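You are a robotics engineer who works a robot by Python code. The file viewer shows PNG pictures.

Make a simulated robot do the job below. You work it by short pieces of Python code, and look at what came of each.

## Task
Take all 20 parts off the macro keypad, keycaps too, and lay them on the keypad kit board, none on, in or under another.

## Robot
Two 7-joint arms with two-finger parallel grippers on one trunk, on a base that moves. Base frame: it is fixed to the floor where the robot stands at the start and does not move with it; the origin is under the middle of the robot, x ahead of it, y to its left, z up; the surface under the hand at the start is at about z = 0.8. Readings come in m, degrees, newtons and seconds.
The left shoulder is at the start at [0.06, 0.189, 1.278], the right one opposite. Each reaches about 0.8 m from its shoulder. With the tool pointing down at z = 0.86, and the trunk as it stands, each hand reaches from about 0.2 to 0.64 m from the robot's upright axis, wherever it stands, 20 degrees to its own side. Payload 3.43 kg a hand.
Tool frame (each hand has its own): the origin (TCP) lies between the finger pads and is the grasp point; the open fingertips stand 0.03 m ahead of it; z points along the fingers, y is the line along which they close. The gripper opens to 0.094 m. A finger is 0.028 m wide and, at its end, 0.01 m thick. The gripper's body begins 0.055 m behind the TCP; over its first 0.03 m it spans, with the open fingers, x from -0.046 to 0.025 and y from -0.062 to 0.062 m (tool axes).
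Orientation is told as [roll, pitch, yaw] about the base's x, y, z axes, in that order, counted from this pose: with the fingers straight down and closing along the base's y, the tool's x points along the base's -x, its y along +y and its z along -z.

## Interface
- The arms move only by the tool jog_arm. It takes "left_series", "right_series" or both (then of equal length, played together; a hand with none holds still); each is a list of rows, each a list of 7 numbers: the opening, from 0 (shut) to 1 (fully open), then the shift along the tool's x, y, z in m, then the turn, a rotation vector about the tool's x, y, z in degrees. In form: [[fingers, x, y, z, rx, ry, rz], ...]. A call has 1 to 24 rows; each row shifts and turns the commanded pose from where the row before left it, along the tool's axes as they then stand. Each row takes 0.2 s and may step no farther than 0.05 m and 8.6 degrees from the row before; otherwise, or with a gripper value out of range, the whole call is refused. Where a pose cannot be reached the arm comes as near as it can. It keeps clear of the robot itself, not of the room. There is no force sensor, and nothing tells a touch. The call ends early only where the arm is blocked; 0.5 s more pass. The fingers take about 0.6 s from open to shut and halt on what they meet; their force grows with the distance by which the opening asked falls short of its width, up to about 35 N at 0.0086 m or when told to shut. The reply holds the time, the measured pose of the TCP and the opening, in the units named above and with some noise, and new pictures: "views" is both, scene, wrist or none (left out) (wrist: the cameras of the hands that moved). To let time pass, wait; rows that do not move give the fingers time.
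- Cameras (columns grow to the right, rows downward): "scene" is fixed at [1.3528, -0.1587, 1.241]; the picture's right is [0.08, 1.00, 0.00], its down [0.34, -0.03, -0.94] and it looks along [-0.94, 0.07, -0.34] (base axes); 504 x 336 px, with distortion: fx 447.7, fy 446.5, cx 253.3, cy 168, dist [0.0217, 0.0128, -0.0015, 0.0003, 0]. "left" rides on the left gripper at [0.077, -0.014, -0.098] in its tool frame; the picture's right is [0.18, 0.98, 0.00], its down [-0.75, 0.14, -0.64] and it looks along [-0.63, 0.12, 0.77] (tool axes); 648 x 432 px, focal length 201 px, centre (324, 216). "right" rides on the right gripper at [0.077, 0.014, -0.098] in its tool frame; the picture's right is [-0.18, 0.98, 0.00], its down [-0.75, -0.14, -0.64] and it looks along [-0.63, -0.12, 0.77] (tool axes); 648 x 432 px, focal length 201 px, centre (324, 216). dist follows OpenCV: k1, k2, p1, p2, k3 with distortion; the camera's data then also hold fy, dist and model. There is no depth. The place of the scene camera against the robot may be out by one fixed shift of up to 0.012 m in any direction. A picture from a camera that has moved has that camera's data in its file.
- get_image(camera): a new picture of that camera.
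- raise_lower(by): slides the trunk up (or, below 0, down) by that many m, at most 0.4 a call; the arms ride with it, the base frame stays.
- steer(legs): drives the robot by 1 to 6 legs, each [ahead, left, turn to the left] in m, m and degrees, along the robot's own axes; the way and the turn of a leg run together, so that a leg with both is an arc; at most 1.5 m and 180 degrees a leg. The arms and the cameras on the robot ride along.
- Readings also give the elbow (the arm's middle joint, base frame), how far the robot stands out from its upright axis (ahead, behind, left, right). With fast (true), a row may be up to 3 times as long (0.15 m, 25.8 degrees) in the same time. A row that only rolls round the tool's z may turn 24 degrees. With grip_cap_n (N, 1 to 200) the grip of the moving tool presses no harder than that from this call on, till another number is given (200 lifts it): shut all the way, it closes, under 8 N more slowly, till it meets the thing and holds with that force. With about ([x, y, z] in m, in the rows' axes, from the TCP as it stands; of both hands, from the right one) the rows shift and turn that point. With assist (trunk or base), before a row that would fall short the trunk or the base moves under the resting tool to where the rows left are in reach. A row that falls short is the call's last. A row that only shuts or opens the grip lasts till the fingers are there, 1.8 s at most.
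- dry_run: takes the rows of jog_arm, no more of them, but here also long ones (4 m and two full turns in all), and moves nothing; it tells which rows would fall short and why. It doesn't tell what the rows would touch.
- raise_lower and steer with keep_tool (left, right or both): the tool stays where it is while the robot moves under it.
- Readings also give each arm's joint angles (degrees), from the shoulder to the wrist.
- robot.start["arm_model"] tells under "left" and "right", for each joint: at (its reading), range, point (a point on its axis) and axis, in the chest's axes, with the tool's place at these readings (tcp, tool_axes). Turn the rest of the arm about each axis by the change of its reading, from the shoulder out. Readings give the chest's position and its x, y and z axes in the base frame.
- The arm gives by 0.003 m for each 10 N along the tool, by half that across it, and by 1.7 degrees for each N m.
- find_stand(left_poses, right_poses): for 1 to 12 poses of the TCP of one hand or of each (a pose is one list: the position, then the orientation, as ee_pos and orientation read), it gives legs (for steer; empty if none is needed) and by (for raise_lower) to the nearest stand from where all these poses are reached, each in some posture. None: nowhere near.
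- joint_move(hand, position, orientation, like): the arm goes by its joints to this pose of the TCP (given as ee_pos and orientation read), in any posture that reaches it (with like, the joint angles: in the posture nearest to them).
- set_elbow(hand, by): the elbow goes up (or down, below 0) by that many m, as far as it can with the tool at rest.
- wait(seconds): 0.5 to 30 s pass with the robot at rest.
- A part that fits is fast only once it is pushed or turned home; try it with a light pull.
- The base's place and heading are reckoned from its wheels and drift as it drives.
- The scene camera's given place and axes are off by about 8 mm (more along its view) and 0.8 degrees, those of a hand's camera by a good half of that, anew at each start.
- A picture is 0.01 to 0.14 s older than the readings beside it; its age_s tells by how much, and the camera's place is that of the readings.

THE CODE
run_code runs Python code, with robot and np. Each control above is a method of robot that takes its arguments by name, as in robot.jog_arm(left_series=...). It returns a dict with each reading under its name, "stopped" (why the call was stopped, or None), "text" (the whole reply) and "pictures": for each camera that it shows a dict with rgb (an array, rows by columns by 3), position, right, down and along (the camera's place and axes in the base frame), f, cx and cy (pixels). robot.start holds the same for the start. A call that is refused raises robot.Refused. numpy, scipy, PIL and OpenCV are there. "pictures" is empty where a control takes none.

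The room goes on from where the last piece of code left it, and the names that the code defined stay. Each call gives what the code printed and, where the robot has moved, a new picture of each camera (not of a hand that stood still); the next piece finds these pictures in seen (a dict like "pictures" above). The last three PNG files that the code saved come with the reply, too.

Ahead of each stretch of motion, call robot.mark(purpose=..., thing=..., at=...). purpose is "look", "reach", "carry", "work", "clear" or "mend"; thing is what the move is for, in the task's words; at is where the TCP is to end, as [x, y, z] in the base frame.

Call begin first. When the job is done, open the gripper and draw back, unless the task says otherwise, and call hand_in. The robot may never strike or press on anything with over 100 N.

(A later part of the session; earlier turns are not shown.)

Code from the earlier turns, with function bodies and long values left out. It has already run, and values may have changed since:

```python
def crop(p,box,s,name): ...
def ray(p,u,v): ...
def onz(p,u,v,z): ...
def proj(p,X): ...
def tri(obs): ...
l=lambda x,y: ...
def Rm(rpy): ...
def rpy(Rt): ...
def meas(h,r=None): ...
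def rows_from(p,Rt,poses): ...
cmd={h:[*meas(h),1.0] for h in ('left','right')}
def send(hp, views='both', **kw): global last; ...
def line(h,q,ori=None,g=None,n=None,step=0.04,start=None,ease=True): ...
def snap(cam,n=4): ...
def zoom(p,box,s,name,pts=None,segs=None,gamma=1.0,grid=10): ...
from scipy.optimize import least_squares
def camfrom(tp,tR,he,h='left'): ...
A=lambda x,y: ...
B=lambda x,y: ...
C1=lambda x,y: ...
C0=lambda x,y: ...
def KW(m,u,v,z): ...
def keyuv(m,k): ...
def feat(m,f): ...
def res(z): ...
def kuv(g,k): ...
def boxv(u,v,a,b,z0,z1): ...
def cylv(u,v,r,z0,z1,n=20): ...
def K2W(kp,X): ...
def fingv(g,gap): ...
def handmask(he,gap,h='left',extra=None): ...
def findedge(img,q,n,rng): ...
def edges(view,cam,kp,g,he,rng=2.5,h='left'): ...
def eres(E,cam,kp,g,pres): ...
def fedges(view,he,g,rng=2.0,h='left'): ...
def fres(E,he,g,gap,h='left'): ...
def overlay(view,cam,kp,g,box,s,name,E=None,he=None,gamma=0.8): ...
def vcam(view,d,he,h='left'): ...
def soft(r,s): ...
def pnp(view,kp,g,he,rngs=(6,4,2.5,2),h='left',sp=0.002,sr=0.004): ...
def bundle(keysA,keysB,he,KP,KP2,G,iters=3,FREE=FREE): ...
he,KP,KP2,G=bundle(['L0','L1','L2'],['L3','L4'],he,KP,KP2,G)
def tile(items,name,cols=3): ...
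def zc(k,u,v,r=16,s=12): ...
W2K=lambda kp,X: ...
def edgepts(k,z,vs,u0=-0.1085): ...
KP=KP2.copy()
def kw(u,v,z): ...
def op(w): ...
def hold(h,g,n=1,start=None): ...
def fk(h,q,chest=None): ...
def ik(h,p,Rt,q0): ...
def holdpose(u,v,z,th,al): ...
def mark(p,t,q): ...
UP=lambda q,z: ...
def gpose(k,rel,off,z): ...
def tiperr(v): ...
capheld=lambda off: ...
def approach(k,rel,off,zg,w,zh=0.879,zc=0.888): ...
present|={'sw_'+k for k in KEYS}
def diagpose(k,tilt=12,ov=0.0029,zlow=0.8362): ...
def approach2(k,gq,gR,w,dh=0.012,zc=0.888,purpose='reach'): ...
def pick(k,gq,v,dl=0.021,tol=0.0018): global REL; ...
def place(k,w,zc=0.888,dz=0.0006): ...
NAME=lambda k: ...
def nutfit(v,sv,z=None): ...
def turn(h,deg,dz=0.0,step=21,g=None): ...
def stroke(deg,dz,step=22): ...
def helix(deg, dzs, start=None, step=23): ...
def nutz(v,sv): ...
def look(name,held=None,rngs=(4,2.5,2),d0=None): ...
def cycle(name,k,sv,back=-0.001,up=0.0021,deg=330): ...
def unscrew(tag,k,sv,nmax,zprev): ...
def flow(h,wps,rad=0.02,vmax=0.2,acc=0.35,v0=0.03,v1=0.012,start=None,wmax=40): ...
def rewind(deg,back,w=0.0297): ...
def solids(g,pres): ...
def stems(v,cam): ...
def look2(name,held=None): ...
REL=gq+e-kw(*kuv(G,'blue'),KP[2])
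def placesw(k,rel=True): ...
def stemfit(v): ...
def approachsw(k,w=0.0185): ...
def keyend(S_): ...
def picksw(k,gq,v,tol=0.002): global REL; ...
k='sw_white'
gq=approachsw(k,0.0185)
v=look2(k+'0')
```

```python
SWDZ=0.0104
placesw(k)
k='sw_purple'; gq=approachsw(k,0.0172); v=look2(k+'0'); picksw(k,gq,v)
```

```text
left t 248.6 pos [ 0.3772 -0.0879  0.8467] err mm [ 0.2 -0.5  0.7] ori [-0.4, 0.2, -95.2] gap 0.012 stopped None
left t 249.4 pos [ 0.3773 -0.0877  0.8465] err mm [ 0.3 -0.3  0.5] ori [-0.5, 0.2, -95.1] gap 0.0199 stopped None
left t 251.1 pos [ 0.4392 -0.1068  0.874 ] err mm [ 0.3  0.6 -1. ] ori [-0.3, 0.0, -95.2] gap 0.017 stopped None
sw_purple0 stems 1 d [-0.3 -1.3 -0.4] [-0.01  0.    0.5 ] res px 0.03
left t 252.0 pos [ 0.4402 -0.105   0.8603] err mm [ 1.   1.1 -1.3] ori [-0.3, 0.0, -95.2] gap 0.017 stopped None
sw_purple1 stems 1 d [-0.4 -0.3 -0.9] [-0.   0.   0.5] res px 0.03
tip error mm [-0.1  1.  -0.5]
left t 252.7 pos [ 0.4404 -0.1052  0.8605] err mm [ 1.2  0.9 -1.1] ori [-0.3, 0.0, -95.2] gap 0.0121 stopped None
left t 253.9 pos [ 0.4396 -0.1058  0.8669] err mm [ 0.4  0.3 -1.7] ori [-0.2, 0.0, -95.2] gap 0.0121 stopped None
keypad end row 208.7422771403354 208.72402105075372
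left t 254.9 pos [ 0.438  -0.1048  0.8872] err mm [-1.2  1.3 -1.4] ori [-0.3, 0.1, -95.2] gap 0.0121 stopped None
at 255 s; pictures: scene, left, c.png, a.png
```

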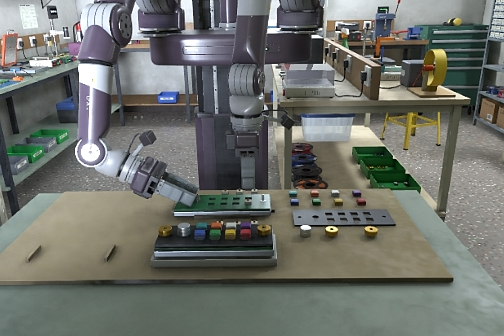

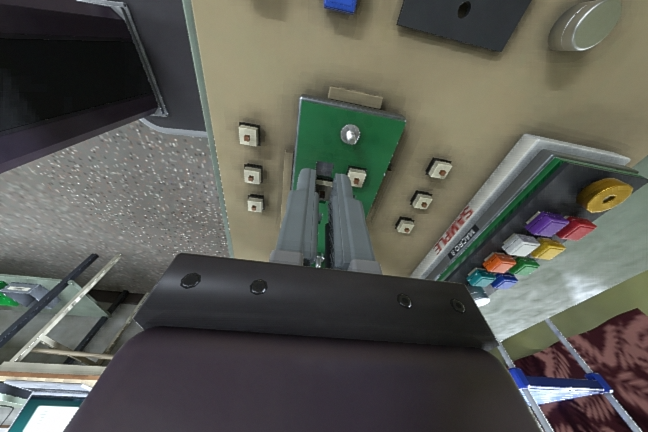

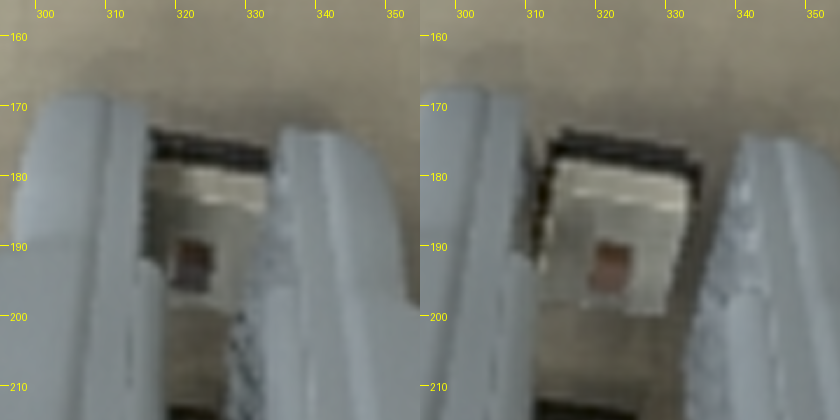

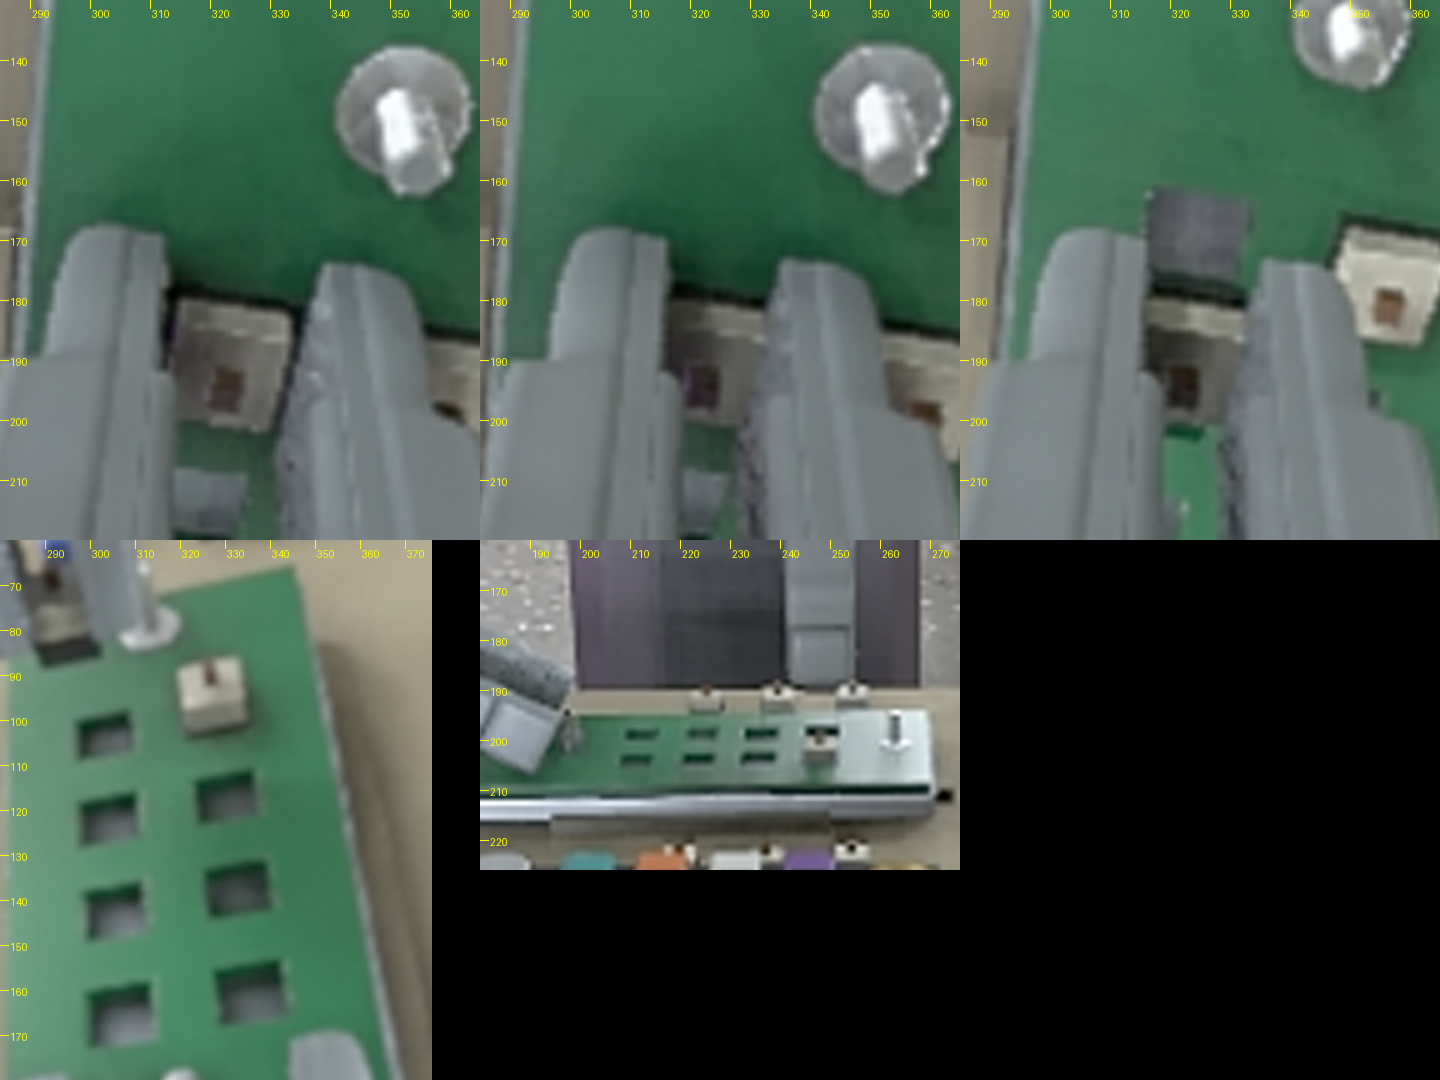

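```python
placesw(k)
k='sw_red'; gq=approachsw(k,0.0185); v=look2(k+'0'); picksw(k,gq,v)
```

```text
left t 256.8 pos [ 0.3795 -0.0502  0.8481] err mm [-1.4  1.3  1.8] ori [-0.3, 0.0, -95.1] gap 0.0121 stopped None
left t 257.5 pos [ 0.3799 -0.0503  0.8478] err mm [-1.   1.2  1.5] ori [-0.3, 0.1, -95.2] gap 0.0201 stopped None
left t 259.4 pos [ 0.4665 -0.1095  0.8742] err mm [ 0.8  0.3 -0.8] ori [-0.3, 0.1, -95.2] gap 0.0181 stopped None
sw_red0 stems 1 d [-0.1 -0.3 -0.9] [0.  0.  0.5] res px 0.02
left t 260.4 pos [ 0.4673 -0.1085  0.8629] err mm [1.5 1.  0.8] ori [-0.1, 0.1, -95.2] gap 0.0181 stopped None
sw_red1 stems 1 d [-0.1 -0.3  0.3] [-0.   0.   0.5] res px 0.02
tip error mm [-0.   0.1  1.2]
left t 261.0 pos [ 0.4671 -0.1088  0.8624] err mm [1.3 0.7 0.3] ori [-0.1, 0.1, -95.2] gap 0.012 stopped None
left t 261.9 pos [ 0.4645 -0.107   0.8682] err mm [-1.3  2.5 -0.9] ori [-0.2, 0.1, -95.2] gap 0.012 stopped None
keypad end row 208.6770879857079 208.67583889569994
left t 262.9 pos [ 0.4658 -0.1103  0.8879] err mm [-0.  -0.8 -1.2] ori [-0.1, 0.1, -95.2] gap 0.012 stopped None
at 263 s; pictures: scene, left, c.png, a.png
```

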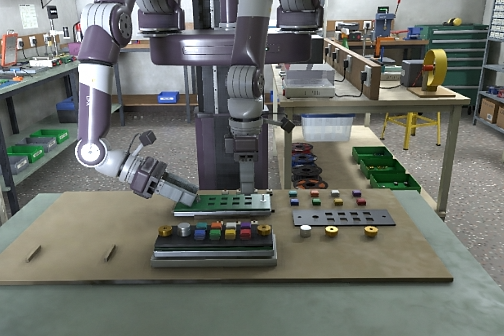

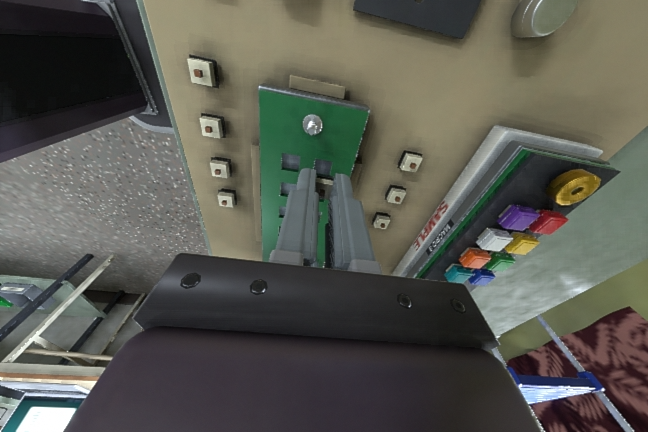

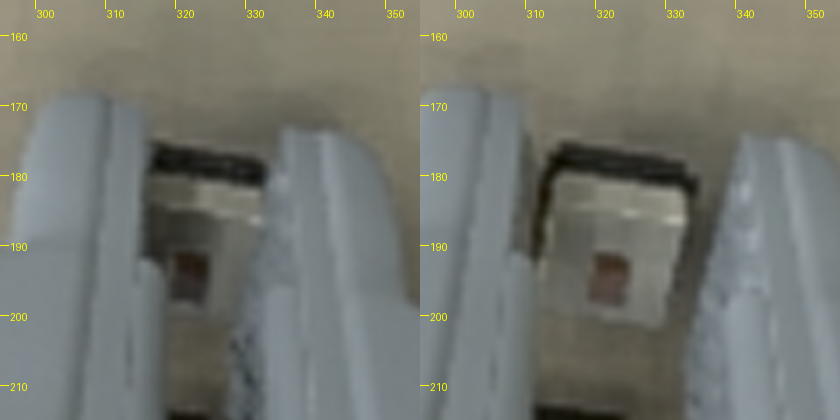

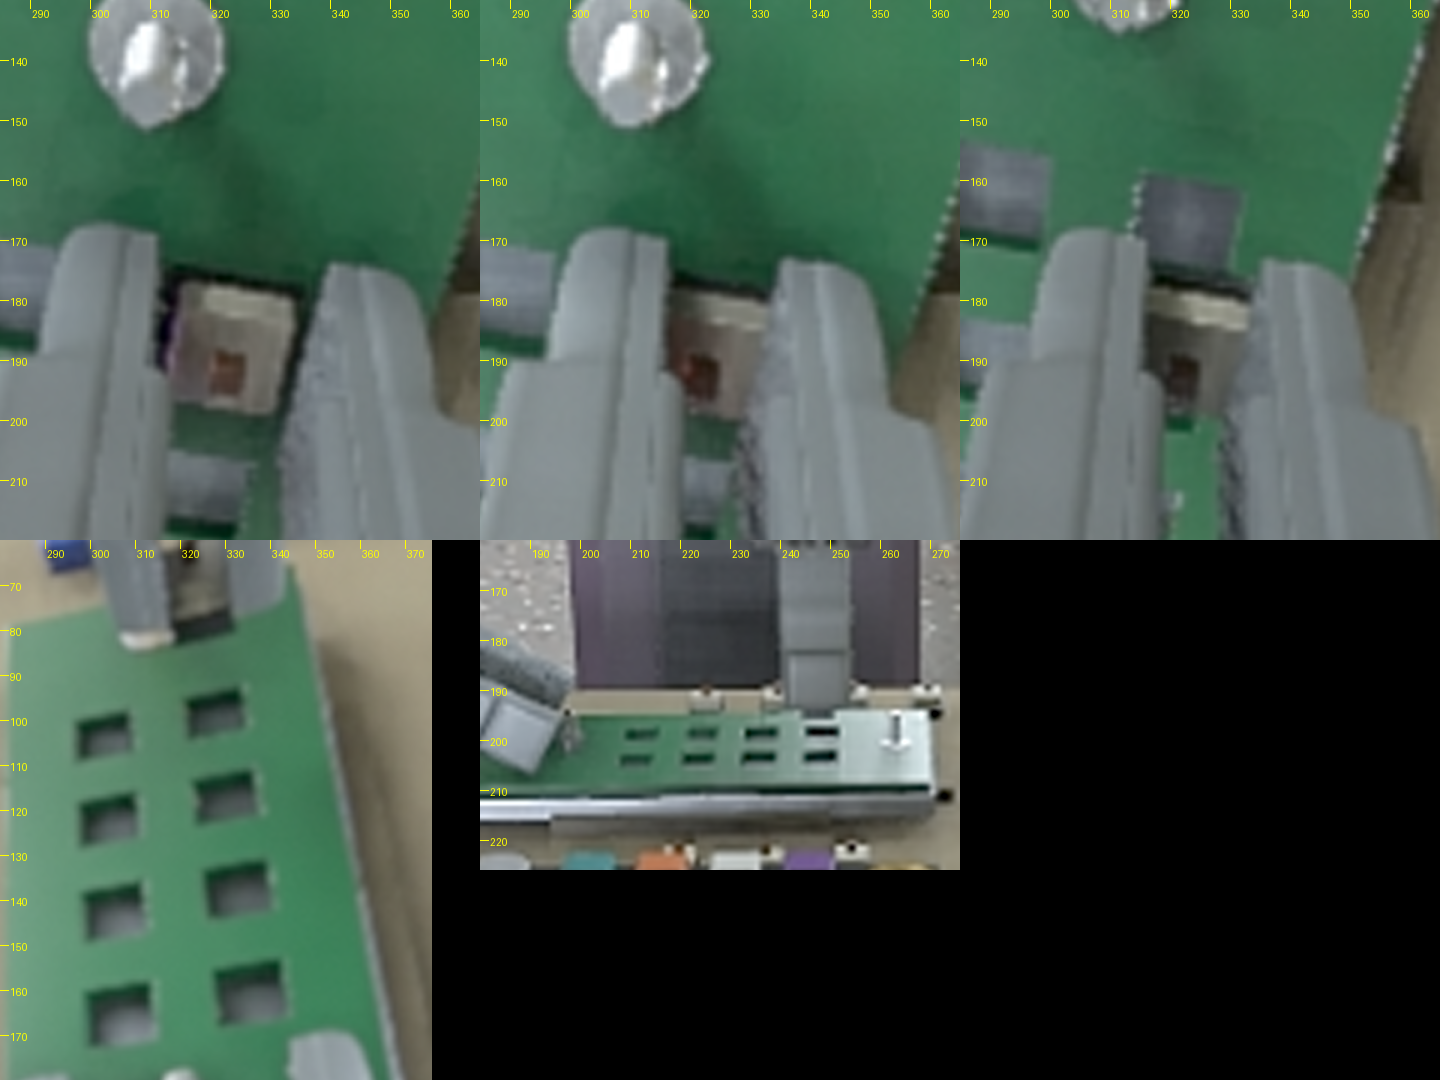

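```python
placesw(k)
p=cmd['left'][0]; ql=np.array([0.46,0.04,1.04])
pl=flow('left',[(UP(p,0.885),),(ql,None,1.0)],rad=0.03,v1=0.03)
pr=flow('right',[(holdpose(0,-0.068,0.86,62,0)[0],),(holdpose(0,-0.17,0.97,62,0)[0],None,1.0)],rad=0.02,vmax=0.14,v1=0.03)
n=max(len(pl),len(pr))
t=robot.dry_run(left_series=rows_from(*cmd['left'][:2],pl+[pl[-1]]*(n-len(pl))),right_series=rows_from(*cmd['right'][:2],pr+[pr[-1]]*(n-len(pr))))['text']; print(t)
if 'every row' not in t: raise RuntimeError(t)
mark('clear','macro keypad',ql)
send({'left':pl,'right':pr})
L_=snap('left'); S_=snap('scene',6); R_=snap('right')
zoom(L_,(200,0,500,260),5,'a.png',gamma=0.8,grid=0)
zoom(S_,(140,175,410,280),5.5,'b.png',gamma=0.8,grid=0)
zoom(R_,(240,0,480,180),6,'c.png',gamma=0.8,grid=0)
```

```text
left t 264.6 pos [ 0.5448 -0.0651  0.8479] err mm [-1.6  2.2 -0. ] ori [-0.2, 0.3, -95.2] gap 0.012 stopped None
left t 265.4 pos [ 0.5448 -0.065   0.8476] err mm [-1.6  2.3 -0.3] ori [-0.1, 0.4, -95.2] gap 0.0201 stopped None
every row is in reach
left t 267.8 pos [0.4597 0.0399 1.0376] err mm [-0.3 -0.1 -2.4] ori [0.0, 0.3, -95.4] gap 0.0936 stopped None
right t 267.8 pos [ 0.4303 -0.3528  0.9959] err mm [ 0.   0.3 -0.3] ori [0.3, 61.9, -95.0] gap 0.0941 stopped None
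at 268 s; pictures: scene, right, left, a.png, b.png, c.png
```

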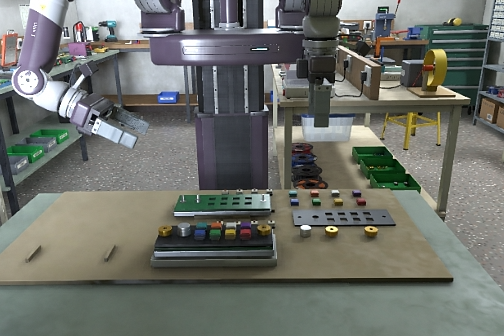

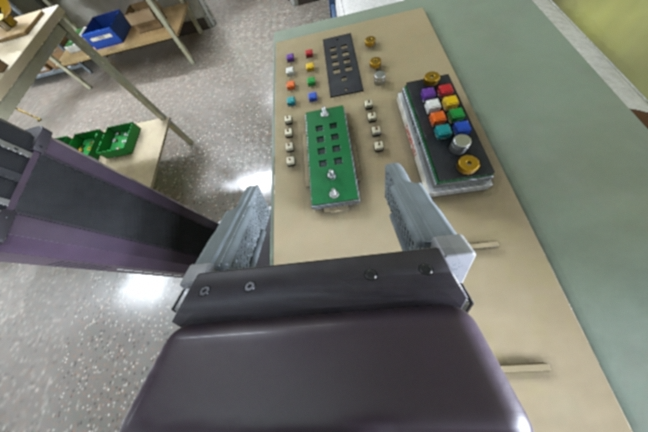

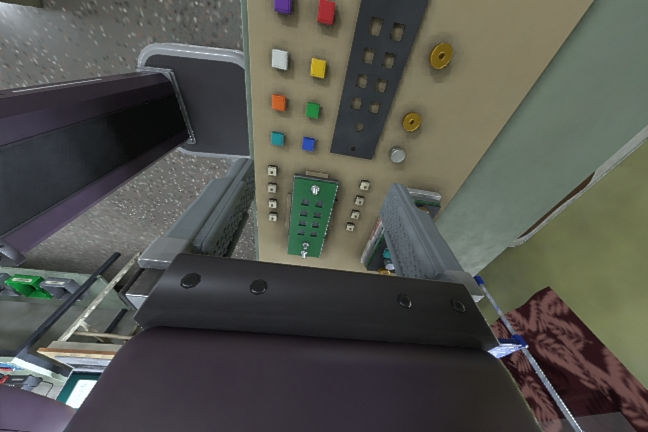

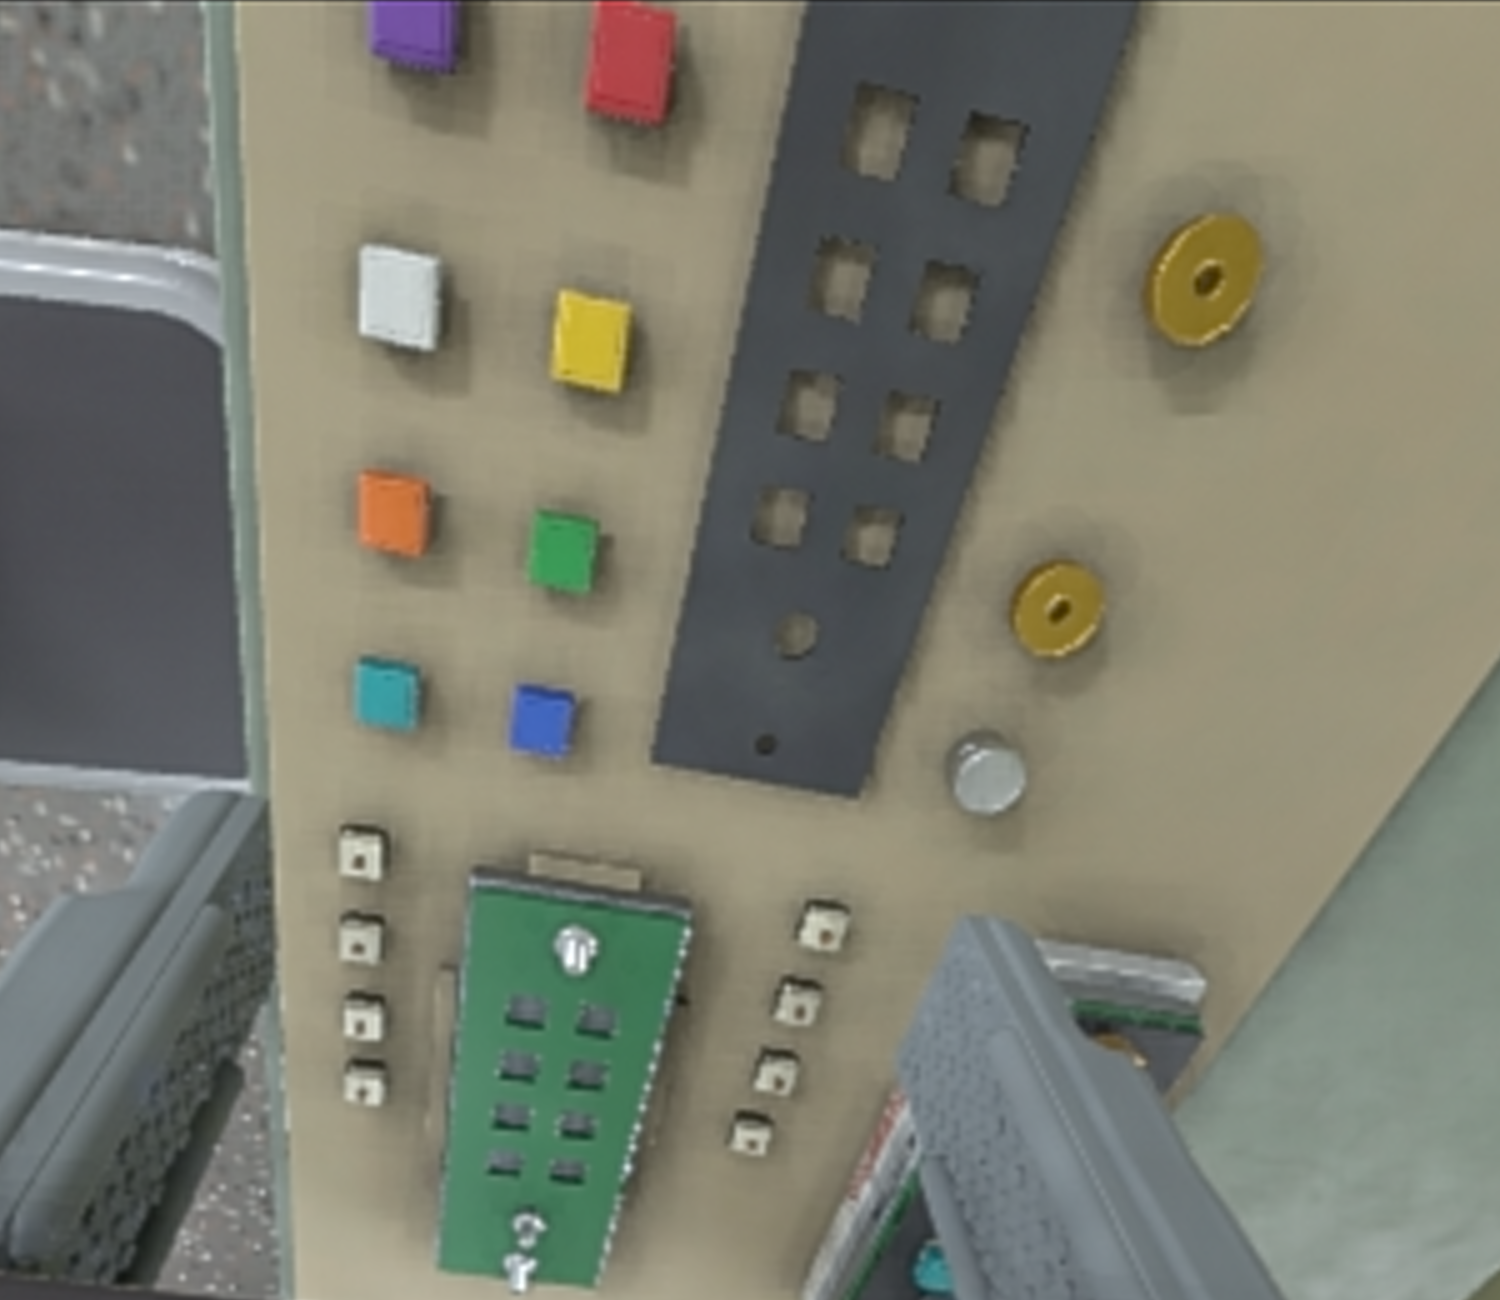

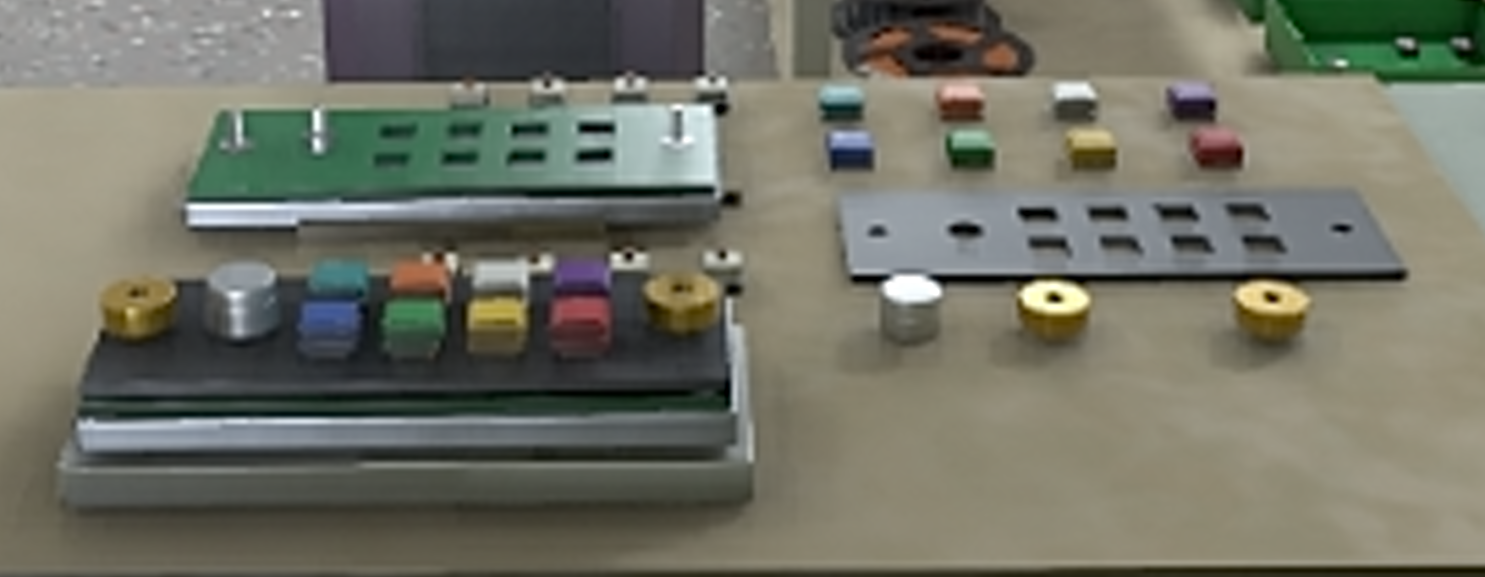

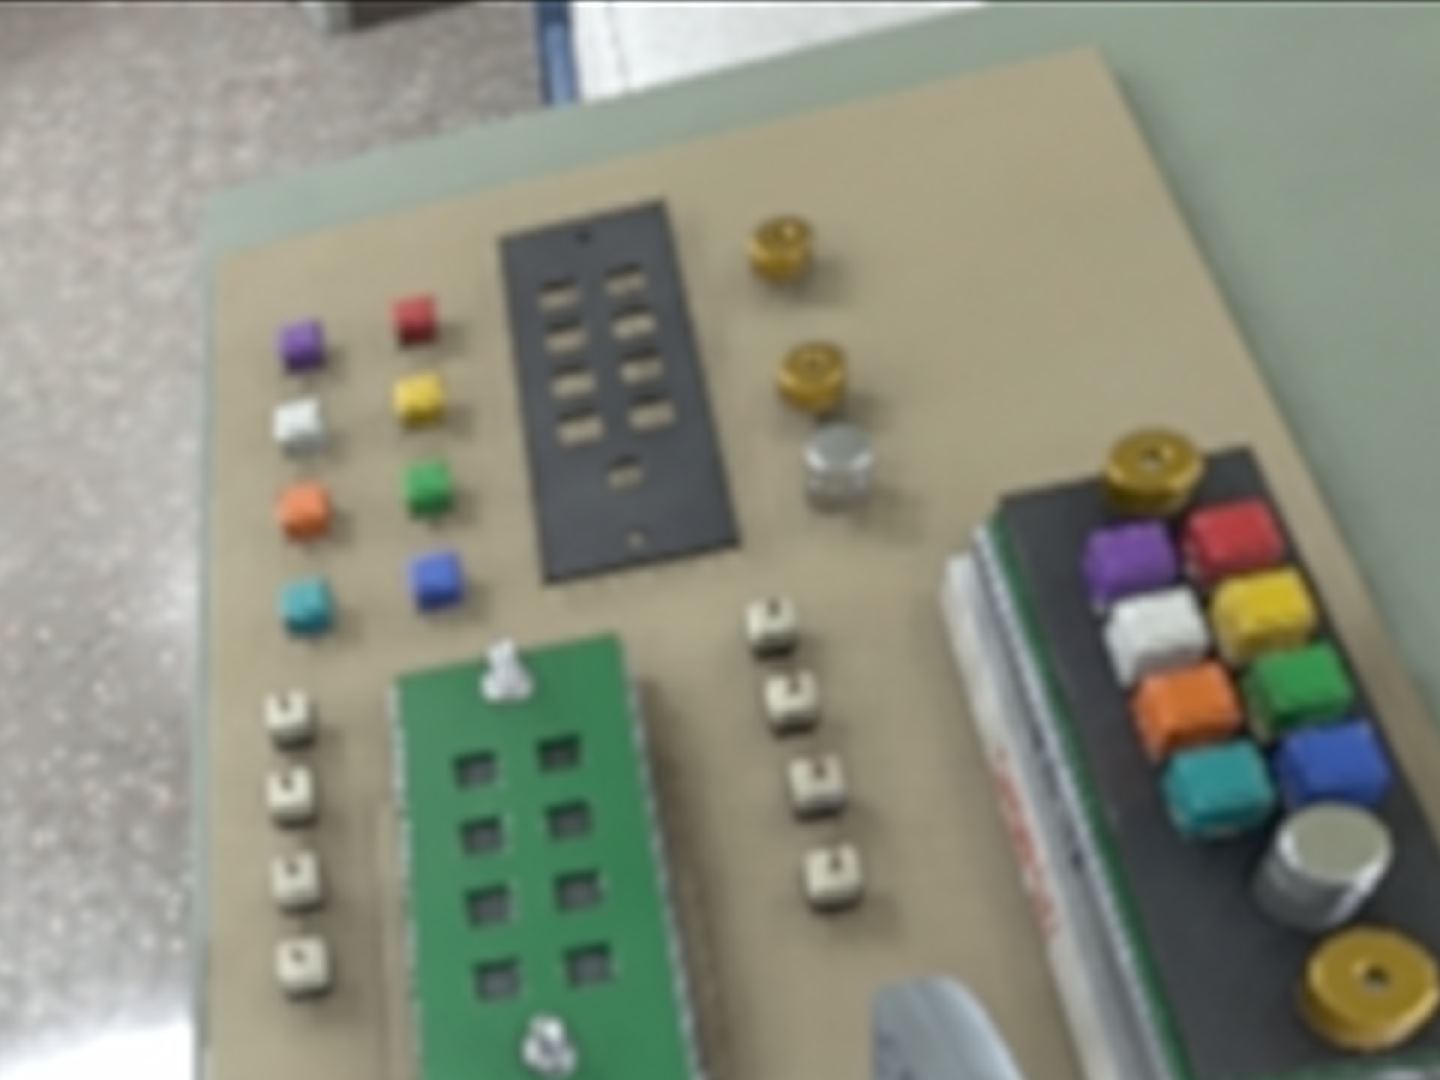

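Request:
hand_in()

```text
Handed in.
```

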